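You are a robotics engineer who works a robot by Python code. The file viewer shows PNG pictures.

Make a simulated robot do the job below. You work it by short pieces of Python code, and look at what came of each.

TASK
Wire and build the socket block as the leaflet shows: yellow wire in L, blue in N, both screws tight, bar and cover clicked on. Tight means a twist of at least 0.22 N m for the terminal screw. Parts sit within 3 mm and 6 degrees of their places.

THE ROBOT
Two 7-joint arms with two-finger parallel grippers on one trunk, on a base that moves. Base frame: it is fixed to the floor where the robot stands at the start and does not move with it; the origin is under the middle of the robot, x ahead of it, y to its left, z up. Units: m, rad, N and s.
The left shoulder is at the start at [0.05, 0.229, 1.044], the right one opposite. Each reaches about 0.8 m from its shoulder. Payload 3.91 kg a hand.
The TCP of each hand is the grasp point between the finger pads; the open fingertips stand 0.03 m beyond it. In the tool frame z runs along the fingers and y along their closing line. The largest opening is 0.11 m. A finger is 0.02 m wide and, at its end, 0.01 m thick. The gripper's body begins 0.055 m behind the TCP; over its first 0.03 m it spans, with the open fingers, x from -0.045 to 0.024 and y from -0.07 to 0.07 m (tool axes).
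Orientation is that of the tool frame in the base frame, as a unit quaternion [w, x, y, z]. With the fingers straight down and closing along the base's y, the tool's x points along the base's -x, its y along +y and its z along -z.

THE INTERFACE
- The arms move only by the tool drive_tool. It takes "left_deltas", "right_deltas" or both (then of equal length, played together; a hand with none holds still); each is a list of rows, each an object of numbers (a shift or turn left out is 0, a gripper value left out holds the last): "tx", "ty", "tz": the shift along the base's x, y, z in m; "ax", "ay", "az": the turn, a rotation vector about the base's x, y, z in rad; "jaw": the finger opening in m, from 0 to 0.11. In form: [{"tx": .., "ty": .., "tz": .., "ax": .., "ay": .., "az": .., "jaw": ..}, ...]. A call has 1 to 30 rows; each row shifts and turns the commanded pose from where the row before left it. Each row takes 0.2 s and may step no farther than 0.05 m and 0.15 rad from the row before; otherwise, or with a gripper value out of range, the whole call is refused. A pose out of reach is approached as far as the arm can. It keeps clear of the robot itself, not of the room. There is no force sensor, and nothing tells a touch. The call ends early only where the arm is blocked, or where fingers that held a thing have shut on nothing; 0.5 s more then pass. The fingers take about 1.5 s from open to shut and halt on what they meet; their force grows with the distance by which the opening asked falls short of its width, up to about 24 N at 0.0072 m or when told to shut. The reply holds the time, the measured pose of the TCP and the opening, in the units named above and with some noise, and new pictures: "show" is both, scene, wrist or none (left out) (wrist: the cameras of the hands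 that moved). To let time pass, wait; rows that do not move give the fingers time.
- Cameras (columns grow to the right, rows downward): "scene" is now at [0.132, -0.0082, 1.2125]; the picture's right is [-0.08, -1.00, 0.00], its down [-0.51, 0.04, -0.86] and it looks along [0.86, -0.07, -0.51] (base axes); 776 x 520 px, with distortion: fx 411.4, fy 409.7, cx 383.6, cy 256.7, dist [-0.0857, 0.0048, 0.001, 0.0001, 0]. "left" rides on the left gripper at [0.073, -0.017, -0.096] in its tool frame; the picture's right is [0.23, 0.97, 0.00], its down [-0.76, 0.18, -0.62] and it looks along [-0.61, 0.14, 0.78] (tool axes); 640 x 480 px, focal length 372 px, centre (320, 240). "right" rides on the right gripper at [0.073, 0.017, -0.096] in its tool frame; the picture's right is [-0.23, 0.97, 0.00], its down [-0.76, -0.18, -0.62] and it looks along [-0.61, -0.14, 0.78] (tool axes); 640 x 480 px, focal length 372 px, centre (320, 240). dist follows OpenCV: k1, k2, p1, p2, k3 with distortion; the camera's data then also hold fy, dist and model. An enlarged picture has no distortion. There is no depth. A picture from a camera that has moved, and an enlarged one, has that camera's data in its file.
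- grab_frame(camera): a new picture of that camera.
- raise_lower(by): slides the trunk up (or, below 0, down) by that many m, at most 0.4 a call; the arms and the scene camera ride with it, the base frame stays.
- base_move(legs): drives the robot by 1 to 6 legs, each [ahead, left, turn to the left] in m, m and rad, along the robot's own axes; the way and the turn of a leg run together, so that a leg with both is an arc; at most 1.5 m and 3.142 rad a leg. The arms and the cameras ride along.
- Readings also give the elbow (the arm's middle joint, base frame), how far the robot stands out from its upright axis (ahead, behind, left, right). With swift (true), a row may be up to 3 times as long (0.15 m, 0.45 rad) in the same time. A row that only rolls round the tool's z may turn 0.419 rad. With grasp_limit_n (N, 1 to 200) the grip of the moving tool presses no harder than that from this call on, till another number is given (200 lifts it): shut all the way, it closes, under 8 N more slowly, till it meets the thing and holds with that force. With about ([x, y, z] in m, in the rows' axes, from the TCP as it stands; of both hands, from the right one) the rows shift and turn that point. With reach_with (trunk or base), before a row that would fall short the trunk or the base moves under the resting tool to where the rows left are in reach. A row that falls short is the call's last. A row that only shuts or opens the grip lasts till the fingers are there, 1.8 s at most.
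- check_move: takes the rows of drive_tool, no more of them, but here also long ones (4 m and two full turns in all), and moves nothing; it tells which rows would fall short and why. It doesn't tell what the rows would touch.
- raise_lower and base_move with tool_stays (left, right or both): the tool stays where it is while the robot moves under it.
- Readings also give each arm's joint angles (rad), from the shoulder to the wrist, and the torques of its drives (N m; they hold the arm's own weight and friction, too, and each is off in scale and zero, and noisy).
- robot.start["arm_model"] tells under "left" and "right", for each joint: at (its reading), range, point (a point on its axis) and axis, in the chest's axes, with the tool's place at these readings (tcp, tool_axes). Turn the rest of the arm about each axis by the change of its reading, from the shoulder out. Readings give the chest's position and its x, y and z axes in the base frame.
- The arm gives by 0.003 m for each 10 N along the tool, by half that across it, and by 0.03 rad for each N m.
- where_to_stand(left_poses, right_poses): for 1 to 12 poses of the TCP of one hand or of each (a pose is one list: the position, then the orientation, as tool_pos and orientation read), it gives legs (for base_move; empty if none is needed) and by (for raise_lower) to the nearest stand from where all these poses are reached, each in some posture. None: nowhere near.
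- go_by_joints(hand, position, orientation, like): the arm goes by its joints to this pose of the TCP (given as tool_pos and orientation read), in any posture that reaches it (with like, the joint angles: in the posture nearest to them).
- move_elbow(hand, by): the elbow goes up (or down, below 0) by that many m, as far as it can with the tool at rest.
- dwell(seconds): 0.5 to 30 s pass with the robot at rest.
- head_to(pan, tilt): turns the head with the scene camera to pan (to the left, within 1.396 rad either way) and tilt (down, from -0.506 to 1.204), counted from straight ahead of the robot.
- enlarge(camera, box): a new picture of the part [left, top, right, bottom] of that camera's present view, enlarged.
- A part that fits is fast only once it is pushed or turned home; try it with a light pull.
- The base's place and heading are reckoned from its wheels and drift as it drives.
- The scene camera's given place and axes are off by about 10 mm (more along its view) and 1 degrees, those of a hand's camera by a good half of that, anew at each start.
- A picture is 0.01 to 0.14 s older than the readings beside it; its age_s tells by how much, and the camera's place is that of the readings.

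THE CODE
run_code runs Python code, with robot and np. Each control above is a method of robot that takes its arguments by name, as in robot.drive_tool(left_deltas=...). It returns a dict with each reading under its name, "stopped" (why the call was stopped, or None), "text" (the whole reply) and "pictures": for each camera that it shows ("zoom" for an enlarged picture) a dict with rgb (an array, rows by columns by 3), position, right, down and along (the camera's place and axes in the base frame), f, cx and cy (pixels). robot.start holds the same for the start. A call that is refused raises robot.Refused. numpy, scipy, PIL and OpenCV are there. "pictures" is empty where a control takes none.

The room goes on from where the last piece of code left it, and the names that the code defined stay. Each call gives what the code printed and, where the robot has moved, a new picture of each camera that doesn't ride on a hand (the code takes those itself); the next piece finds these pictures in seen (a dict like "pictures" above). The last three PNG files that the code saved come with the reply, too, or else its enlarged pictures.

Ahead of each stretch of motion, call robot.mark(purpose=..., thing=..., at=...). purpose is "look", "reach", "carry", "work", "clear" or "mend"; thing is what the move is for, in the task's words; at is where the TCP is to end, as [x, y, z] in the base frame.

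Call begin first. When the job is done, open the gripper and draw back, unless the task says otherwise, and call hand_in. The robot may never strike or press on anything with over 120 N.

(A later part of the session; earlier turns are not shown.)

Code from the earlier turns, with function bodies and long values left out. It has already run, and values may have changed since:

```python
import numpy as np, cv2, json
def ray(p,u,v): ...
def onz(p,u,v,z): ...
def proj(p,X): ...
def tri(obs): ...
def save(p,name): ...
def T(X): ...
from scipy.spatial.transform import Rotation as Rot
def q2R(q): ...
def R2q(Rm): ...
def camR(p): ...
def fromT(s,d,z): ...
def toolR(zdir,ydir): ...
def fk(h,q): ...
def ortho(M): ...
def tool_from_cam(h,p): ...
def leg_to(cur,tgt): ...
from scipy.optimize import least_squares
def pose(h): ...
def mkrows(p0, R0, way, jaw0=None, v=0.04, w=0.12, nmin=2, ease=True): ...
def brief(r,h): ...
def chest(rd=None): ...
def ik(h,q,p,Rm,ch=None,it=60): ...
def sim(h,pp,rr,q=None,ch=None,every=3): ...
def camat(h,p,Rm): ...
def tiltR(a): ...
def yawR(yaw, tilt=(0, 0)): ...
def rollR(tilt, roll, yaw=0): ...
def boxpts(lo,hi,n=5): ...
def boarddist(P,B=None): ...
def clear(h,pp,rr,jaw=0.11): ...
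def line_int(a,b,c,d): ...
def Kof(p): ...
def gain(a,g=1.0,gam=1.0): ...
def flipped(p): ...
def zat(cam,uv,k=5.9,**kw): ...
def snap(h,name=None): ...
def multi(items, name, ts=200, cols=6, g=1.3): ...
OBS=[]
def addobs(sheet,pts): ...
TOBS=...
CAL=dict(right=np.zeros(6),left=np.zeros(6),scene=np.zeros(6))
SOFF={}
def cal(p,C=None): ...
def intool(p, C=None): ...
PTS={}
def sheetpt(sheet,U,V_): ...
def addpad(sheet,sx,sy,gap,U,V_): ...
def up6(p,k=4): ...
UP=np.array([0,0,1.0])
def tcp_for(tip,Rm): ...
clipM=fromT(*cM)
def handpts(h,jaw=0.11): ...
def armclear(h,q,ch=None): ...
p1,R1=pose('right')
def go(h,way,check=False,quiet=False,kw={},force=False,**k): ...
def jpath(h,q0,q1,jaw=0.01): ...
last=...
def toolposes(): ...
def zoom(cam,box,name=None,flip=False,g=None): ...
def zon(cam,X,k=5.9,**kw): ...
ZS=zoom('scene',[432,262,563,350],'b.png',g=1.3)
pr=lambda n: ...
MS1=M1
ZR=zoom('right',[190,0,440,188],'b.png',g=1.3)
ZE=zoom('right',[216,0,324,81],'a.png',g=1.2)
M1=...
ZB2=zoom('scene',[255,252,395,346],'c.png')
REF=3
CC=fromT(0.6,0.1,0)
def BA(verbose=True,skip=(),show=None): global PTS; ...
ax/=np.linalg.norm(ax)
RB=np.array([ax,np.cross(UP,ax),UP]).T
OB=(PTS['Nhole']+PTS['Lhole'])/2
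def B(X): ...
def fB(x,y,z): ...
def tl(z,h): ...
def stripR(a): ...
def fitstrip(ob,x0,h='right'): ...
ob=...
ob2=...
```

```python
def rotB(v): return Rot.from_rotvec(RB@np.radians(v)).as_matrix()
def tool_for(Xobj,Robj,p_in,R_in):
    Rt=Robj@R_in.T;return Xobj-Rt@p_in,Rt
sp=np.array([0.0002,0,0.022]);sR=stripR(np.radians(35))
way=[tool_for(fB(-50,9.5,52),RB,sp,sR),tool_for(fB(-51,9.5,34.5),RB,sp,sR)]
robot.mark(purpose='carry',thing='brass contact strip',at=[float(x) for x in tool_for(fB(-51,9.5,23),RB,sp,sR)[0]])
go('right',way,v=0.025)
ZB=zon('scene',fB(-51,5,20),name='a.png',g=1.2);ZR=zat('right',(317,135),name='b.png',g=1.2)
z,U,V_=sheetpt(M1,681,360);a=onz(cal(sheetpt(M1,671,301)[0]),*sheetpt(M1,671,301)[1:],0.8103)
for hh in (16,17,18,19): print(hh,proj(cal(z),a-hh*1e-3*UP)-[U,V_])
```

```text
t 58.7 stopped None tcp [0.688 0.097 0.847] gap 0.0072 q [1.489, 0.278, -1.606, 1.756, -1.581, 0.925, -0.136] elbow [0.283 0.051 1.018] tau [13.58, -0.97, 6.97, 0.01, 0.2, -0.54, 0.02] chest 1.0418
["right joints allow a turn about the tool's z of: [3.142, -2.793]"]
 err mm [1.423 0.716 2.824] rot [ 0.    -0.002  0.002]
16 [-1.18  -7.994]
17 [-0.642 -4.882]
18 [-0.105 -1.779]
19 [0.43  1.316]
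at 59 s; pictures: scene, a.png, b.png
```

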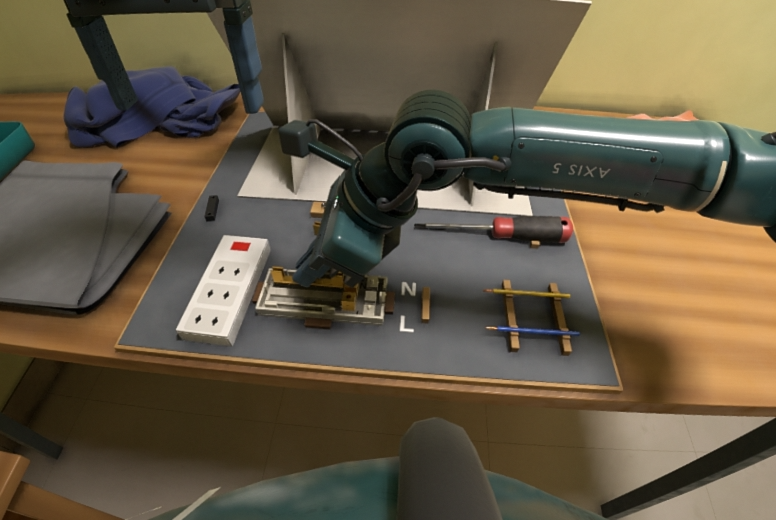

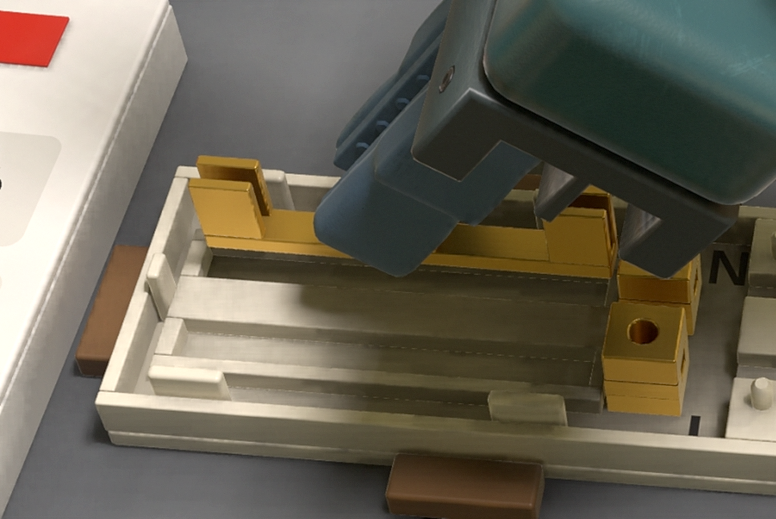

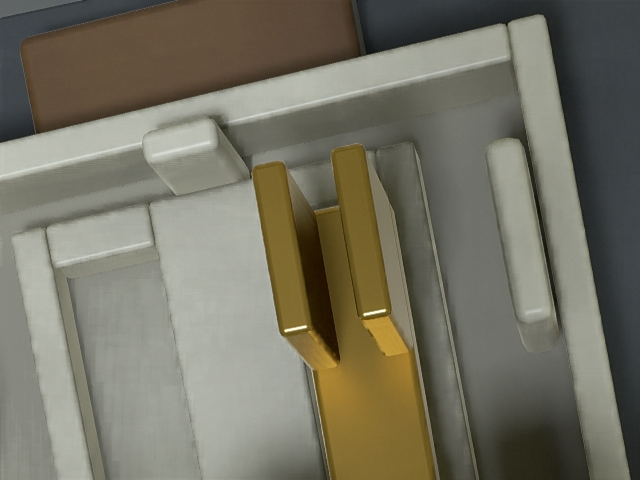

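```python
BP=dict(b_fl=(-100.8,29,14),b_nl=(-100.8,-29,14),b_fr=(39.4,29,14),b_nr=(39.4,-29,14),Lhole=(0,-9.5,23),Nhole=(0,9.5,23),cL_n=(-91.3,-13.9,9.2),cL_f=(-91.3,-5.1,9.2),cN_n=(-91.3,5.1,9.2),cN_f=(-91.3,13.9,9.2),rib_f=(-95,17,9.2))
def inB(z):
    q=cal(z);q['position']=B(q['position'])
    for k in('right','down','along'): q[k]=RB.T@q[k]
    return q
def local(z,pts,verbose=True):
    # camera in base frame (mm), shifted sideways so that the given base points match
    q=inB(z);p0=q['position'].copy()
    def res(x):
        q['position']=p0+x;return np.r_[np.concatenate([proj(q,BP[n] if isinstance(n,str) else n)-uv for n,uv in pts.items()])/1.5,x/1.0]
    s=least_squares(res,np.zeros(3));r_=res(s.x)
    if verbose: print(z['cam'],'shift',np.round(s.x,2),'res',np.round(r_[:-3]*1.5,1))
    return q
def fit6(ob,x0,rprior=10):
    def res(x): return np.r_[np.concatenate([proj(q,x[:3]+Rot.from_rotvec(np.radians(x[3:])).apply(m))-uv for m,q,uv in ob]),(x[3:]-np.array(x0[3:]))/rprior]
    s=least_squares(res,np.array(x0,float));print('pos',np.round(s.x[:3],2),'rot',np.round(s.x[3:],2),'sd',np.round(1.3*np.sqrt(np.diag(np.linalg.inv(s.jac.T@s.jac))),2),'res',np.round(s.fun[:-3],1));return s.x
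qs=local(ZB,dict(b_fl=(177,166),b_nl=(96,403),Lhole=(643,331),cL_n=(171,355),cL_f=(183,320)))
qr=local(ZR,dict(b_fl=(545,13),cL_n=(54,268),cL_f=(156,247),rib_f=(414,141)))
ob=[((-40,4,0),qs,(197,155)),((-40,-4,0),qs,(189,185)),((-28,-4,0),qs,(248,189)),((-40,-4,-18.6),qs,(207,247)),((40,-4,-18.6),qs,(611,278)),((40,-4,0),qs,(607,216)),
((-40,-4,0),qr,(251,166)),((-40,4,0),qr,(365,143)),((-28,4,0),qr,(392,315)),((-28,-4,0),qr,(280,337)),((-28,4,-15.8),qr,(408,352))]
x=fit6(ob,[-51,9.5,35,0,0,0]);p1,R1=pose('right');print(B(p1+R1@sp))
```

```text
scene shift [ 0.12  0.05 -0.2 ] res [ 1.2 -0.5 -1.6  0.9 -1.  -0.7  0.7  1.2  0.9 -0.9]
right shift [-0.5   0.41 -0.66] res [ 0.5  1.5 -0.2  0.6  0.7 -1.5 -0.9 -0.8]
pos [-48.51  10.85  35.86] rot [-2.21 -0.04 -0.26] sd [0.06 0.13 0.21 0.37 0.26 0.22] res [ 1.4 -1.3 -2.3 -0.1  0.9  0.5 -1.9  0.9  0.3  0.8 -2.   0.1 -1.5 -0.6 -1.8 -1.7  2.2  0.1  0.7  1.2  1.2  2.4]
[-49.526  10.163  37.295]
at 59 s; pictures: none, as the robot has not moved
```

```python
def inhand(h,x):
    p,Rm=pose(h);return Rm.T@(fB(*x[:3])-p),Rm.T@rotB(x[3:])@RB
def objnow(h,p_in,R_in):
    p,Rm=pose(h);return np.r_[B(p+Rm@p_in),np.degrees(Rot.from_matrix(RB.T@Rm@R_in).as_rotvec())]
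sp,sR=inhand('right',x);print(sp)
go('right',[tool_for(fB(-51,9.5,29.8),RB,sp,sR)],v=0.004)
print(objnow('right',sp,sR))
ZB=zon('scene',fB(-51,5,20),name='a.png',g=1.2);ZR=zat('right',(317,135),name='b.png',g=1.2)
```

```text
[-0.001  0.001  0.023]
t 59.5 stopped None tcp [0.69  0.092 0.84 ] gap 0.0072 q [1.485, 0.276, -1.628, 1.785, -1.651, 0.895, -0.094] elbow [0.283 0.052 1.016] tau [12.93, -0.41, 5.68, 0.52, 0.03, -0.52, 0.03] chest 1.0418
["right joints allow a turn about the tool's z of: [3.142, -2.793]"]
 err mm [-1.039 -0.415 -0.083] rot [-0.001  0.005 -0.004]
[-52.14    9.142  29.778  -0.026   0.3    -0.242]
at 60 s; pictures: scene, a.png, b.png
```

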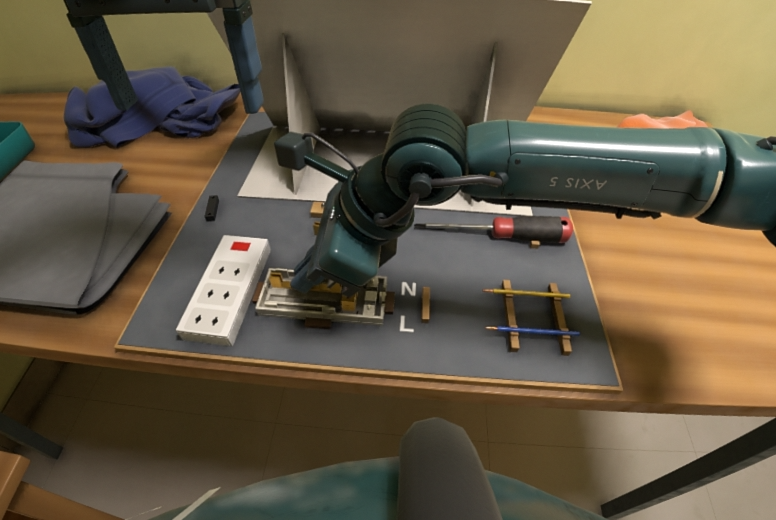

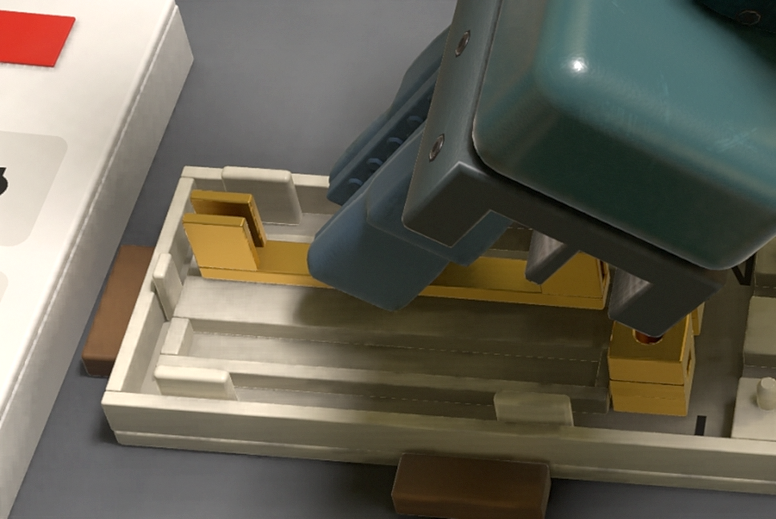

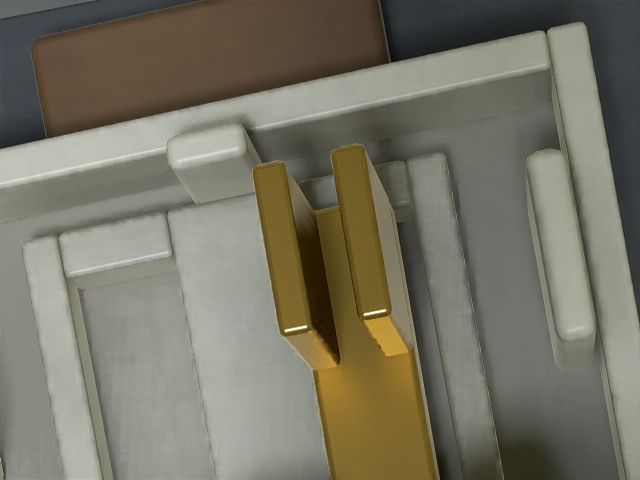

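```python
qs=local(ZB,dict(b_fl=(183,166),b_nl=(102,403),cL_n=(177,355),cL_f=(189,320)))
qr=local(ZR,dict(b_fl=(583,21),cL_n=(67,279),cL_f=(175,256),rib_f=(444,151),cN_f=(412,203)))
ob=[((-40,4,0),qs,(191,190)),((-40,-4,0),qs,(182,220)),((-28,-4,0),qs,(241,224)),((-40,-4,-18.6),qs,(201,277)),((40,-4,-18.6),qs,(601,310)),
((-40,-4,0),qr,(251,166)),((-40,4,0),qr,(365,143)),((-28,4,0),qr,(392,315)),((-28,-4,0),qr,(280,337)),((-28,4,-15.8),qr,(408,352))]
x=fit6(ob,[-51,9.5,30,0,0,0])
```

```text
scene shift [ 0.2  -0.28  0.1 ] res [ 0.9 -0.5 -1.8  0.6  0.4  1.   0.6 -1.1]
right shift [ 0.56 -1.05 -0.63] res [ 0.2  0.2  0.4 -0.4  0.3 -0.3 -1.3 -1.5  0.1  2.2]
pos [-51.33   7.46  28.93] rot [ 0.18  0.15 -0.46] sd [0.06 0.15 0.23 0.39 0.29 0.24] res [ 1.2 -2.4 -1.3  0.1  1.3  1.  -1.   1.5  1.1  1.3 -0.8 -0.7 -1.8 -1.3  1.3 -0.5  0.5  0.1  1.2  2. ]
at 60 s; pictures: none, as the robot has not moved
```

```python
def nudge(h,d,rot=(0,0,0),about=None,n=1,jaw=None,quiet=False,**kw):
    global last
    p0,R0=pose(h);t=RB@np.array(d,float)/1e3/n;a=RB@np.radians(rot)/n
    rows=[dict(zip(('tx','ty','tz','ax','ay','az'),map(float,np.r_[t,a]))) for _ in range(n)]
    if jaw is not None: rows[0]['jaw']=jaw
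    if about is not None: kw['about']=[float(v) for v in R0@about]
    last=robot.drive_tool(**{h+'_deltas':rows},**kw);p1,R1=pose(h);ab=np.zeros(3) if about is None else about
    if not quiet: print('t',last['t'],'moved',np.round(RB.T@(p1+R1@ab-p0-R0@ab)*1e3,2),'rot',np.round(np.degrees(RB.T@Rot.from_matrix(R1@R0.T).as_rotvec()),2),'gap',last[h+'_finger_gap'],'tau',last[h+'_joint torques'],last['stopped'] or '')
def track(z0,pts,z1,w=22,s=70):
    # follow marked points from one enlarged picture to the next
    out={};g0=cv2.cvtColor(z0['rgb'],cv2.COLOR_RGB2GRAY).astype(np.float32);g1=cv2.cvtColor(z1['rgb'],cv2.COLOR_RGB2GRAY).astype(np.float32)
    q0,q1=inB(z0),inB(z1)
    for n,uv in pts.items():
        X=np.array(BP[n] if isinstance(n,str) else n,float);c=np.array(uv)+proj(q1,X)-proj(q0,X)
        t=cv2.getRectSubPix(g0,(2*w+1,2*w+1),tuple(map(float,uv)));I=cv2.getRectSubPix(g1,(2*(w+s)+1,2*(w+s)+1),tuple(map(float,c)))
        m=cv2.matchTemplate(I,t,cv2.TM_CCOEFF_NORMED);_,sc,_,l=cv2.minMaxLoc(m)
        if sc>0.8: out[n]=c+np.array(l)-s
    return out
ZR0=ZR;pr0=dict(b_fl=(583,21),cL_n=(67,279),cL_f=(175,256),rib_f=(444,151))
ZR=zat('right',(317,135));local(ZR,track(ZR0,pr0,ZR))
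nudge('right',(0.3,1.9,0),about=sp)
ZB=zon('scene',fB(-51,5,20),name='a.png',g=1.2);ZR=zat('right',(317,135),name='b.png',g=1.2)
qr1=local(ZR,track(ZR0,pr0,ZR));print(objnow('right',sp,sR))
```

```text
right shift [ 0.51 -1.05 -0.68] res [ 0.4  0.7  0.4  0.2  0.3  0.2 -1.2 -1. ]
t 60.0 moved [ 1.48  1.11 -1.61] rot [-0.05 -0.12  0.05] gap 0.0072 tau [13.43, -1.31, 6.2, 0.12, 0.04, -0.44, 0.06] 
right shift [ 0.29 -0.28  0.41] res [ 0.6  0.4 -0.4 -0.3 -0.3 -0.1]
[-50.656  10.253  28.172  -0.073   0.178  -0.189]
at 60 s; pictures: scene, a.png, b.png
```

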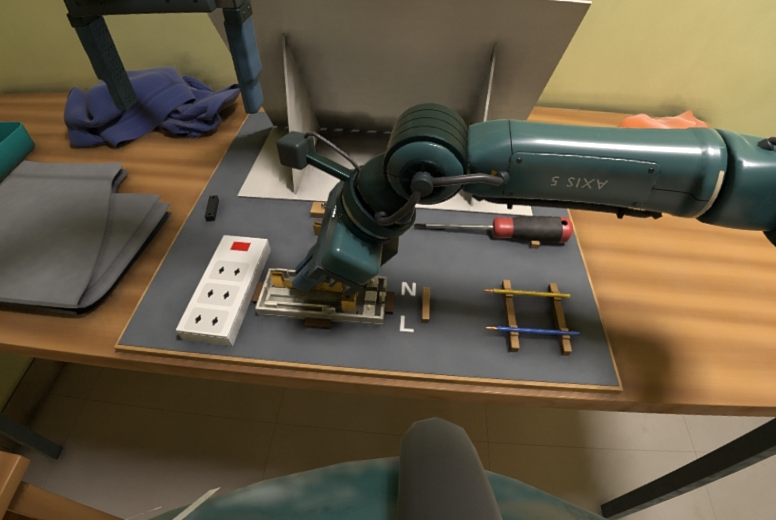

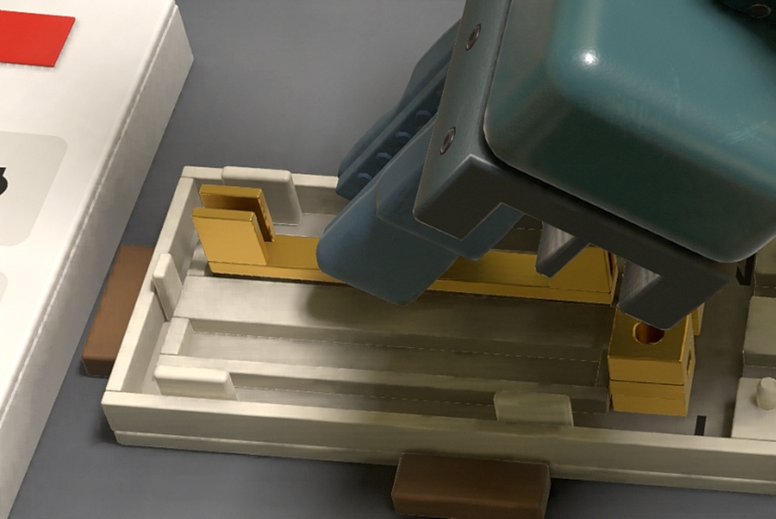

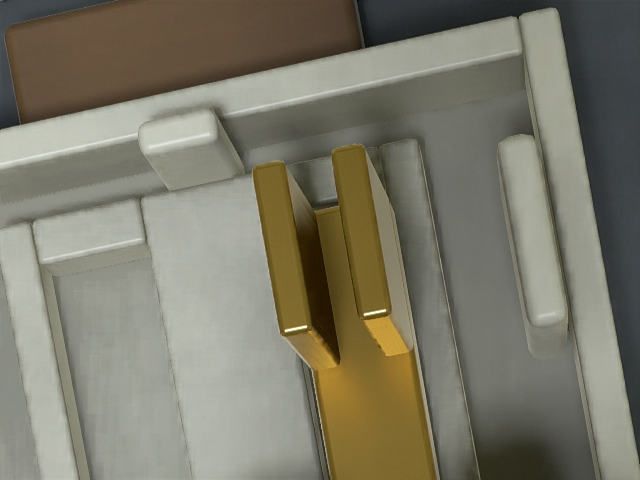

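```python
nudge('right',(-0.9,0.15,-0.3),rot=(0,0,0.3),about=sp)
nudge('right',(0,0,-3.6),about=sp,n=2)
ZB=zon('scene',fB(-51,5,20),name='a.png',g=1.2);ZR=zat('right',(317,135),name='b.png',g=1.2)
qr1=local(ZR,track(ZR0,pr0,ZR));print(objnow('right',sp,sR))
```

```text
t 60.6 moved [-2.11  1.74  1.72] rot [-0.05  0.1   0.33] gap 0.0072 tau [13.75, -1.25, 6.29, 0.49, 0.0, -0.61, 0.0] 
t 61.0 moved [ 0.33 -1.85 -1.32] rot [0.2  0.18 0.  ] gap 0.0072 tau [11.36, -0.97, 3.38, 0.81, 0.19, -0.1, 0.03] 
right shift [ 0.97  0.53 -0.11] res [ 0.4  0.4 -0.3 -0.2  0.  -0.1]
[-52.432  10.141  28.577   0.082   0.452   0.144]
at 61 s; pictures: scene, a.png, b.png
```

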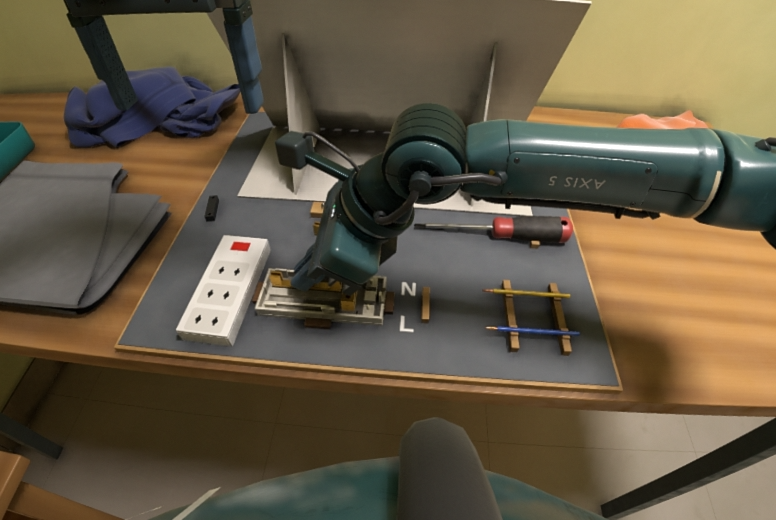

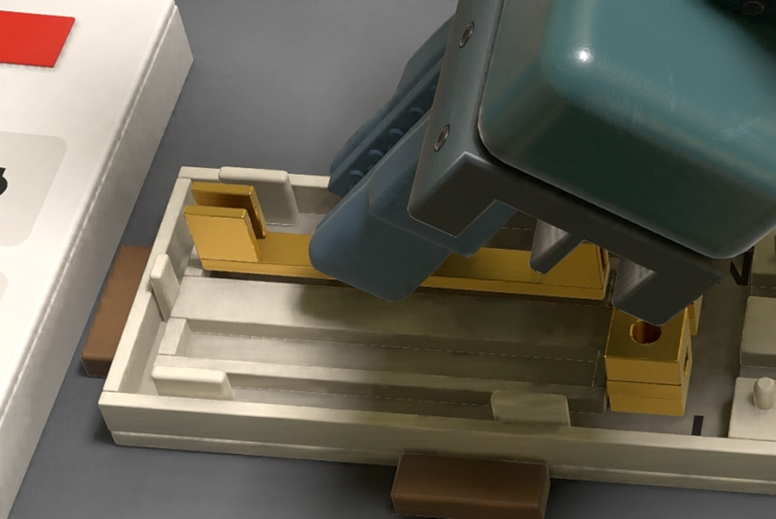

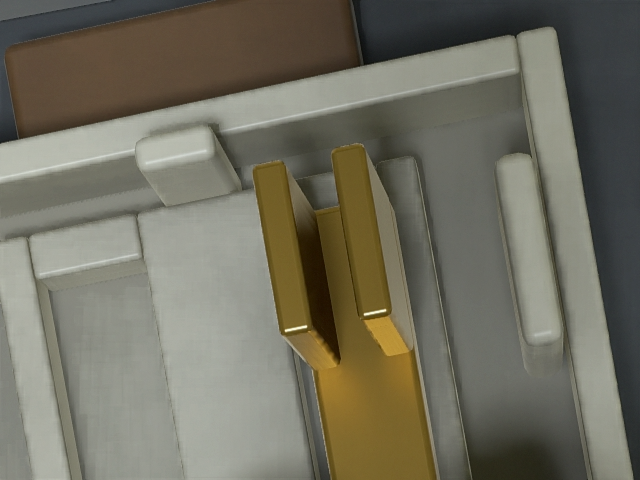

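```python
nudge('right',(0.3,-1.3,0),about=sp,n=2)
ZB=zon('scene',fB(-51,5,20));ZR=zat('right',(317,135))
def side(zs,name='a.png',g=1.2):
    h=max(z['rgb'].shape[0] for z in zs);save(gain(np.hstack([np.pad(z['rgb'],((0,h-z['rgb'].shape[0]),(0,(-z['rgb'].shape[1])%100 if i<len(zs)-1 else 0),(0,0))) for i,z in enumerate(zs)]),g,0.85),name)
side([ZB,ZR])
qr1=local(ZR,track(ZR0,pr0,ZR));print(objnow('right',sp,sR))
```

```text
t 61.5 moved [ 0.19 -0.67 -0.4 ] rot [0.13 0.14 0.16] gap 0.0072 tau [10.01, 0.0, 2.94, 0.95, 0.4, 0.45, 0.0] 
right shift [0.78 1.2  0.13] res [ 0.9  0.9 -0.4 -0.5 -0.3 -0.3]
[-52.239   9.474  28.173   0.207   0.592   0.31 ]
at 62 s; pictures: scene, a.png
```

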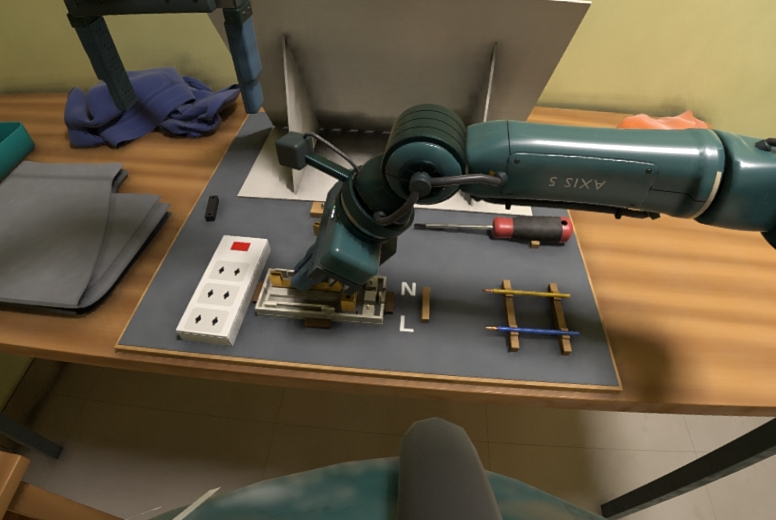

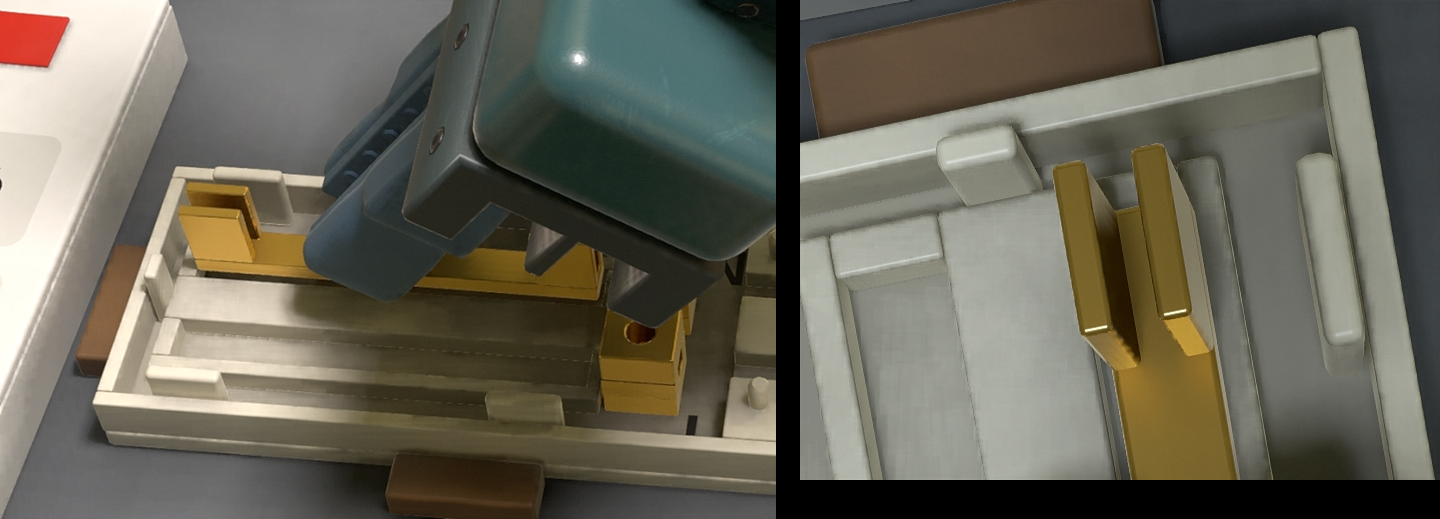

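```python
def stripnow():
    global ZR,ZB
    ZB=zat('scene',(309,288));ZR=zat('right',(317,135))
    q=local(ZR,track(ZR0,pr0,ZR),False);sh=q['position']-inB(ZR)['position']
    o=objnow('right',sp,sR);o[:3]+=sh+np.array([0.35,-0.55,0.1]);print('strip',np.round(o,2));return o
nudge('right',(0,0.4,3.3),about=sp,n=2);stripnow()
side([ZB,ZR])
```

```text
t 62.4 moved [ 2.84 -0.64  1.21] rot [-0.38 -0.48 -0.07] gap 0.0072 tau [13.75, -0.62, 6.59, 0.29, 0.01, -0.66, 0.03] 
strip [-50.51   8.6   29.15  -0.17   0.11   0.24]
at 62 s; pictures: scene, a.png
```

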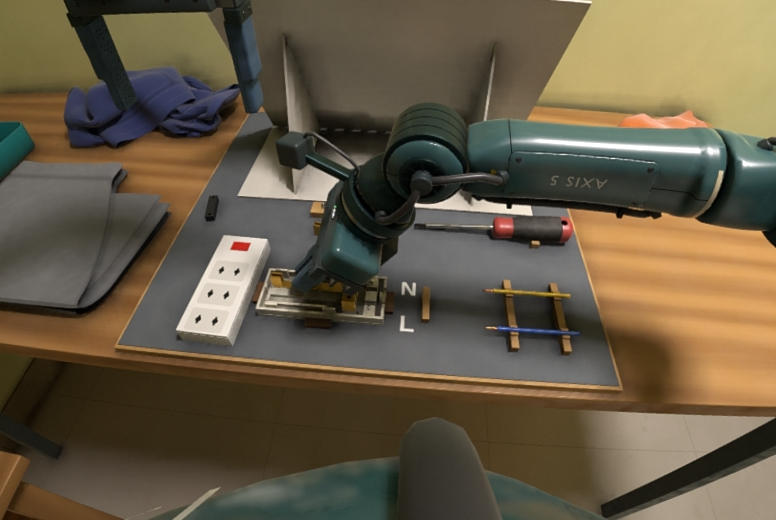

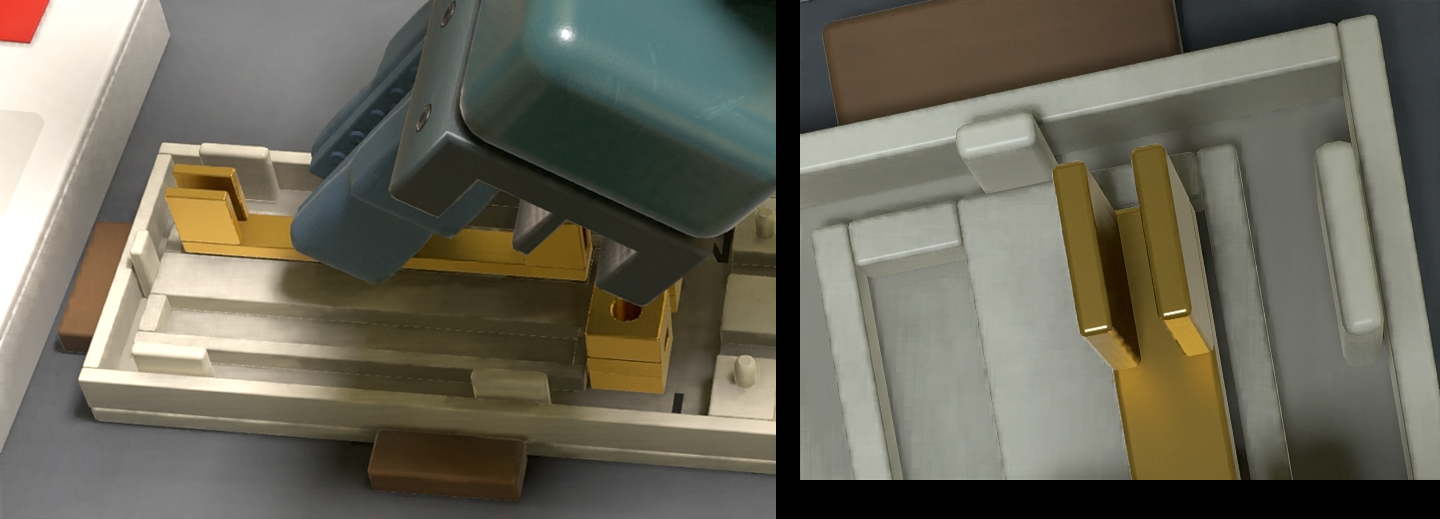

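```python
o=np.array([-50.51,8.6,29.15,0,0,0.24])
for i in range(3):
    e=np.array([-50.85,9.45,28.9])-o[:3]
    if abs(e[0])<0.35 and abs(e[1])<0.25: break
    nudge('right',e*0.85,about=sp,n=2);o=stripnow()
e=np.array([-50.85,9.45,28.9])-o[:3]
if abs(e[0])<0.4 and abs(e[1])<0.3:
    nudge('right',(0,0,-2.5),about=sp,n=3);o=stripnow()
side([ZB,ZR])
```

```text
t 63.3 moved [-2.47  0.28 -1.7 ] rot [ 0.04  0.04 -0.12] gap 0.0072 tau [13.58, -0.99, 6.31, 0.04, 0.09, -0.62, 0.0] 
strip [-51.02   9.54  28.59  -0.13   0.15   0.12]
t 64.0 moved [-0.7   0.17  0.99] rot [0.2  0.25 0.13] gap 0.0072 tau [10.98, -0.45, 3.91, 0.16, -0.03, -0.12, 0.01] 
strip [-51.12   9.58  28.81   0.07   0.4    0.24]
at 64 s; pictures: scene, a.png
```

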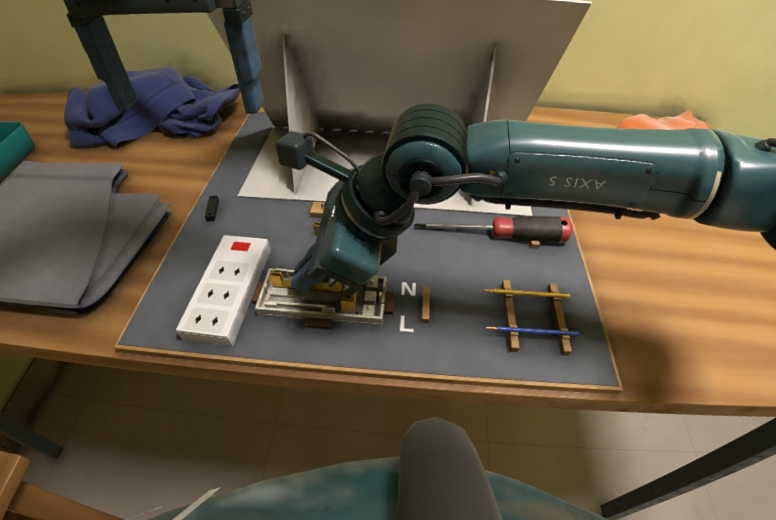

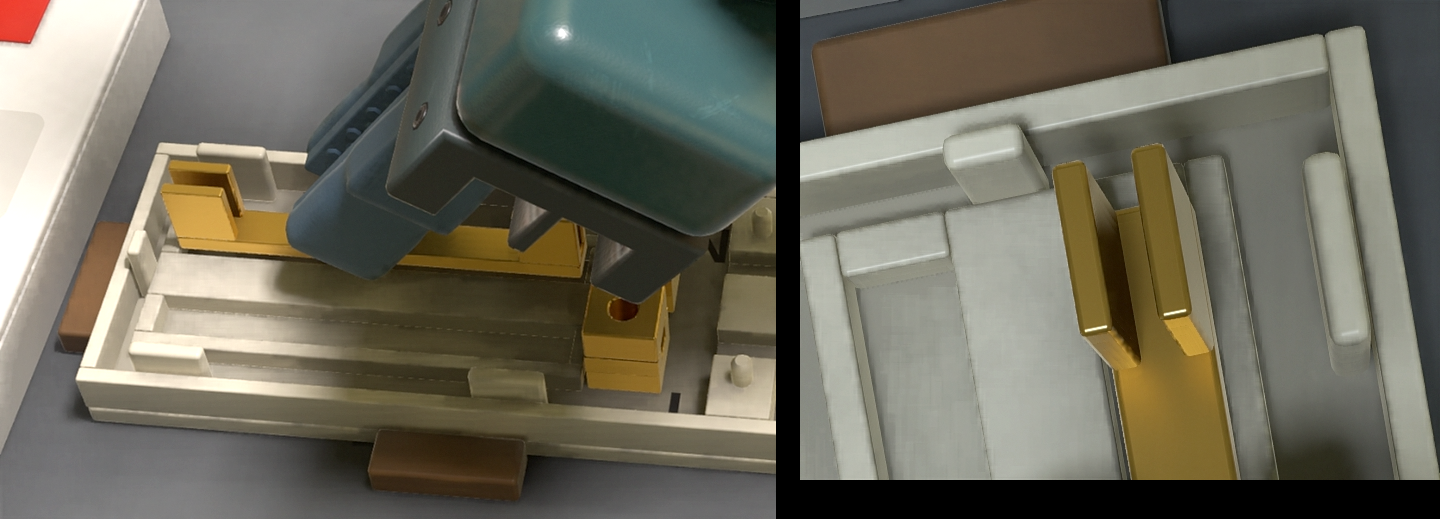

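```python
Z2=zat('right',(328,190))
a=cv2.resize(ZR['rgb'][130:480,270:480],None,fx=2.4,fy=2.4,interpolation=cv2.INTER_CUBIC)
b=cv2.resize(Z2['rgb'][30:380,220:430],None,fx=2.4,fy=2.4,interpolation=cv2.INTER_CUBIC)
save(gain(np.hstack([a,b]),1.6,0.8),'a.png')
```

```text
at 64 s; pictures: a.png
```

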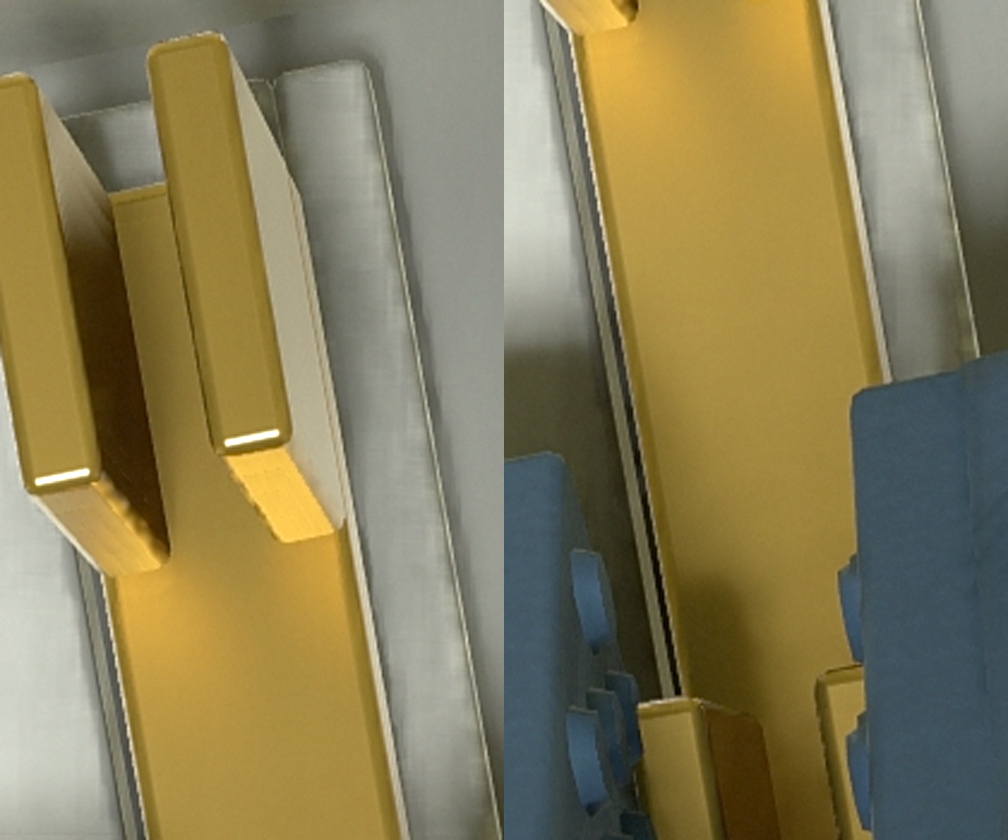

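```python
tg=np.array([-50.95,8.95,28.8])
nudge('right',(0.0,-0.6,2.5),about=sp,n=2);o=stripnow()
for i in range(3):
    e=tg-o[:3]
    if abs(e[0])<0.35 and abs(e[1])<0.25: break
    nudge('right',e*0.85,about=sp,n=2);o=stripnow()
e=tg-o[:3]
if abs(e[0])<0.4 and abs(e[1])<0.3:
    nudge('right',(0,0,-3),about=sp,n=3);o=stripnow()
side([ZB,ZR])
```

```text
t 64.8 moved [ 1.78 -1.33 -1.38] rot [-0.29 -0.3  -0.03] gap 0.0072 tau [14.6, -1.08, 6.51, 0.09, 0.21, -0.56, -0.06] 
strip [-50.93   8.59  27.95  -0.22   0.09   0.21]
t 65.3 moved [-0.2   1.57  0.16] rot [ 0.06 -0.23 -0.02] gap 0.0072 tau [14.83, -1.83, 7.49, 0.33, 0.18, -1.11, 0.0] 
strip [-51.43   9.52  28.79  -0.17  -0.14   0.2 ]
t 66.0 moved [-3.08 -1.27  1.54] rot [ 0.04  0.41 -0.01] gap 0.0072 tau [13.31, -0.16, 6.28, 0.31, 0.06, -0.65, 0.04] 
strip [-52.56   8.71  29.15  -0.12   0.27   0.19]
t 66.7 moved [ 3.77  1.66 -1.54] rot [ 0.13 -0.1   0.05] gap 0.0072 tau [14.43, -0.39, 6.38, 0.77, 0.01, -0.62, 0.02] 
strip [-50.     8.8   28.84   0.01   0.16   0.23]
at 67 s; pictures: scene, a.png
```

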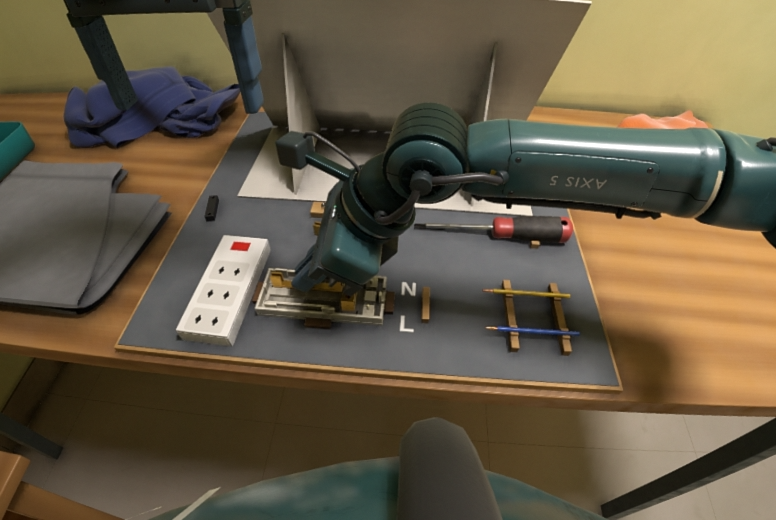

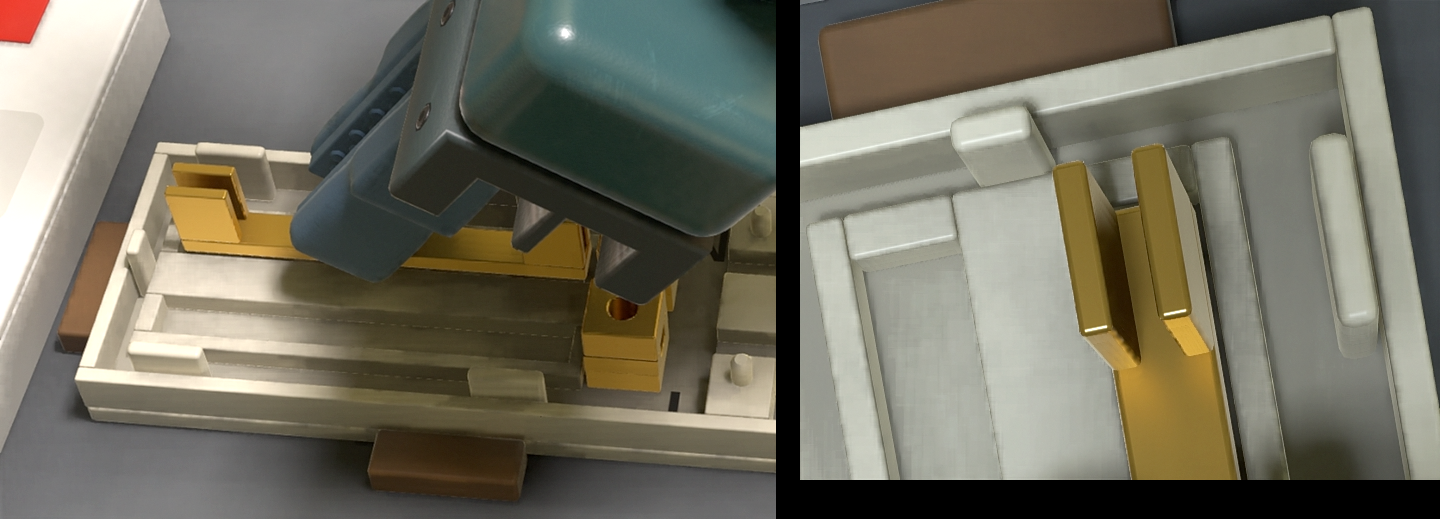

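```python
def seq(h,steps,about=None,**kw):
    global last
    p0,R0=pose(h);rows=[]
    for st in steps:
        d,rot,n=st[:3]
        for i in range(n):
            rows.append(dict(zip(('tx','ty','tz','ax','ay','az'),map(float,np.r_[RB@np.array(d,float)/1e3/n,RB@np.radians(rot)/n]))))
            if len(st)>3 and i==0: rows[-1]['jaw']=st[3]
    if about is not None: kw['about']=[float(v) for v in R0@about]
    last=robot.drive_tool(**{h+'_deltas':rows},**kw)
    print('t',last['t'],'gap',last[h+'_finger_gap'],'tau',last[h+'_joint torques'],last['stopped'] or '',[l for l in last['text'].split('\n') if l.split(':')[0] not in robot.start and 'joints allow' not in l])
Z3=(0,0,0)
seq('right',[((0.3,0.1,-0.6),(0,-1.7,0),2),((-1.6,0,0),Z3,2),((0,0,-3.0),(0,1.5,0),3)],about=sp)
o=stripnow();side([ZB,ZR])
```

```text
t 68.2 gap 0.0072 tau [11.45, -0.93, 4.66, 0.84, 0.31, -0.4, 0.07]  []
strip [-50.49   8.39  28.04   0.15  -0.41   0.13]
at 68 s; pictures: scene, a.png
```

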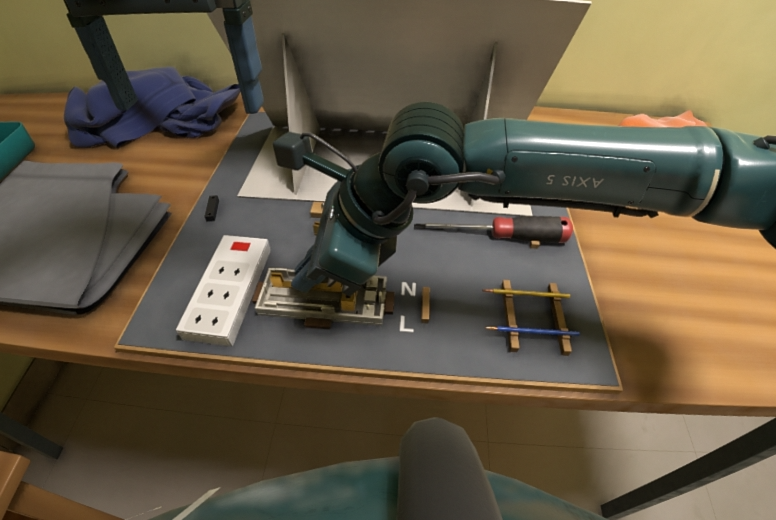

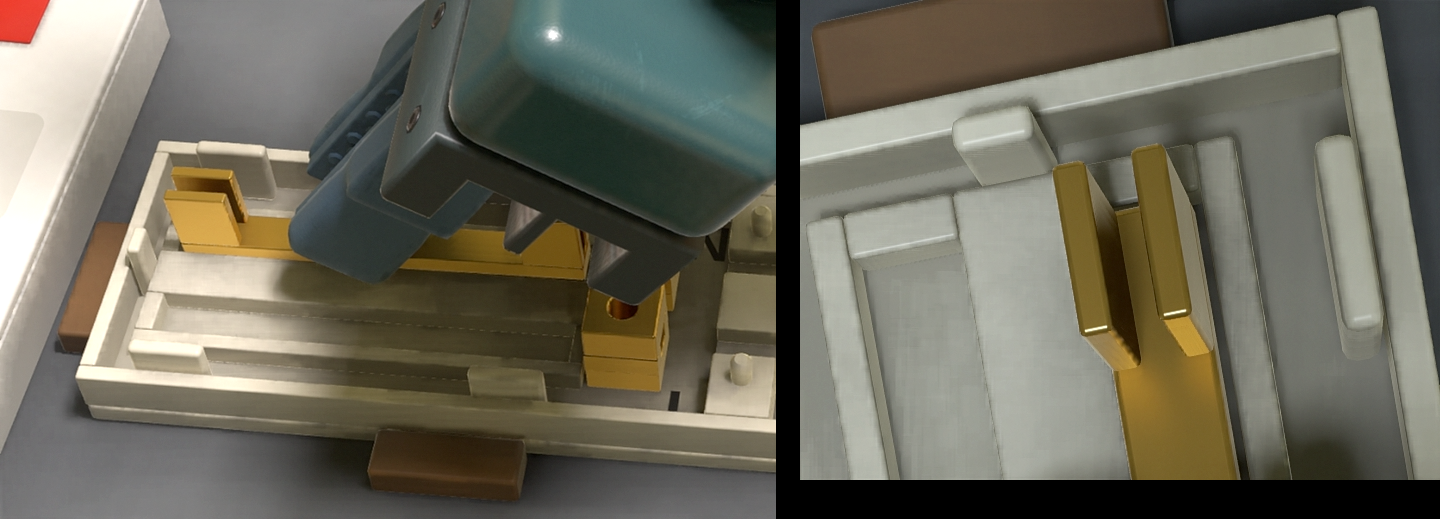

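```python
seq('right',[((-1.5,0.3,1.6),Z3,2),(Z3,Z3,1),((0.8,0,-2.0),Z3,2)],about=sp)
o=stripnow();side([ZB,ZR])
```

```text
t 69.6 gap 0.0072 tau [12.52, -0.66, 6.34, 0.31, 0.02, -0.67, -0.05]  []
strip [-51.52   8.78  25.4    0.02  -0.13   0.31]
at 70 s; pictures: scene, a.png
```

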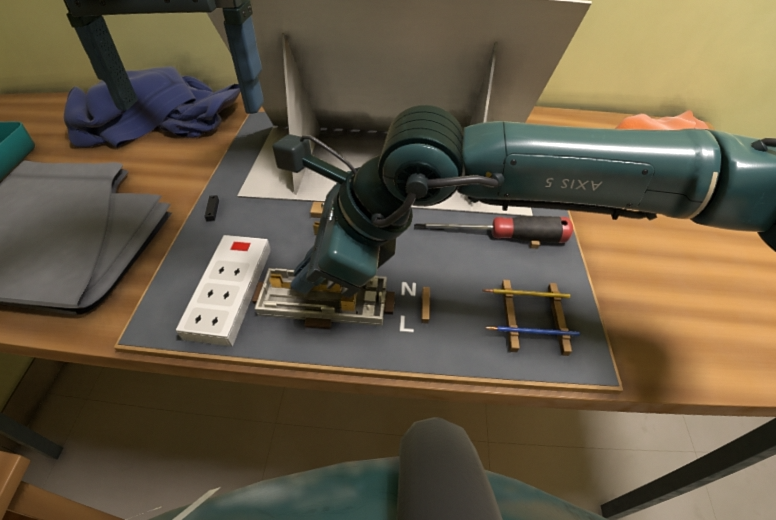

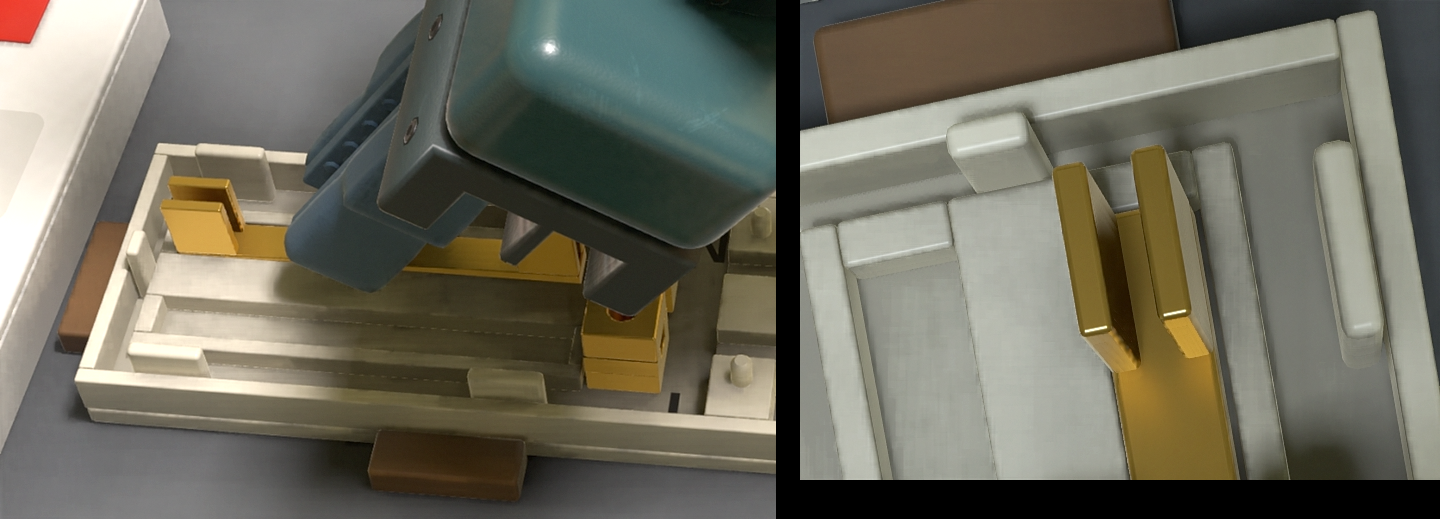

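```python
robot.mark(purpose='work',thing='brass contact strip',at=[float(x) for x in tool_for(fB(-51,9.5,23),RB,sp,sR)[0]])
seq('right',[((0.2,0,-3.5),Z3,3)],about=sp);o=stripnow()
robot.mark(purpose='clear',thing='brass contact strip',at=[float(x) for x in tool_for(fB(-45,9.5,55),RB,sp,sR)[0]])
seq('right',[((0,0,2.0),Z3,1),(Z3,Z3,1,0.011),((3,0,22),Z3,3)],about=sp)
ZB=zat('scene',(309,288));ZR=zat('right',(325,170),k=2.3);side([ZB,ZR])
```

```text
t 70.5 gap 0.0072 tau [11.97, -0.23, 5.01, -0.82, -0.16, -0.31, -0.04]  []
strip [-51.32   9.27  24.48  -0.13   0.08   0.39]
t 71.9 gap 0.0111 tau [13.76, -0.31, 6.62, 0.16, 0.11, -0.53, 0.05]  []
at 72 s; pictures: scene, a.png
```

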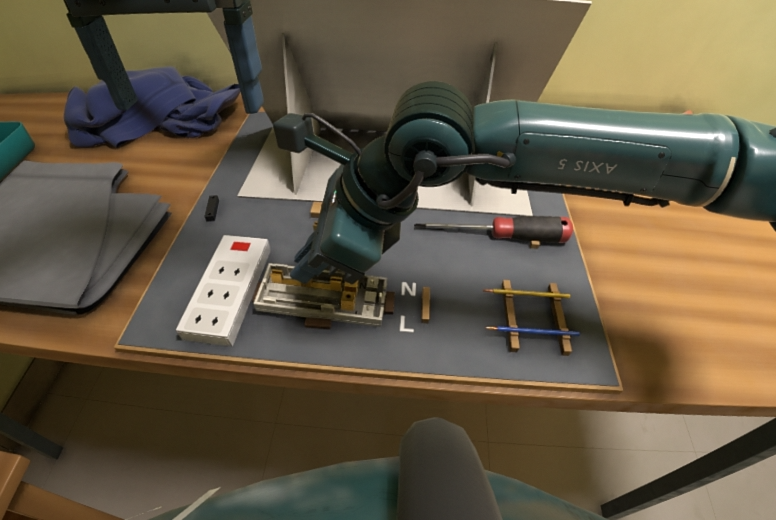

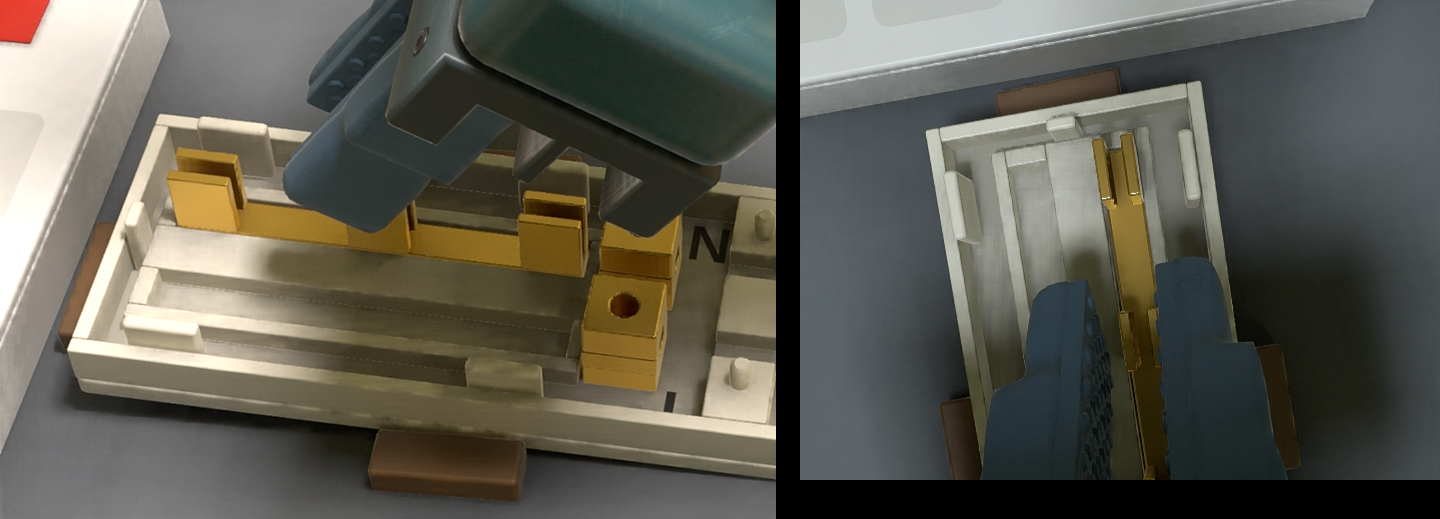

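```python
ZB=zoom('scene',[245,248,400,352],'a.png',g=1.2);ZR=zat('right',(300,108),name='b.png',g=1.3)
```

```text
at 72 s; pictures: a.png, b.png
```

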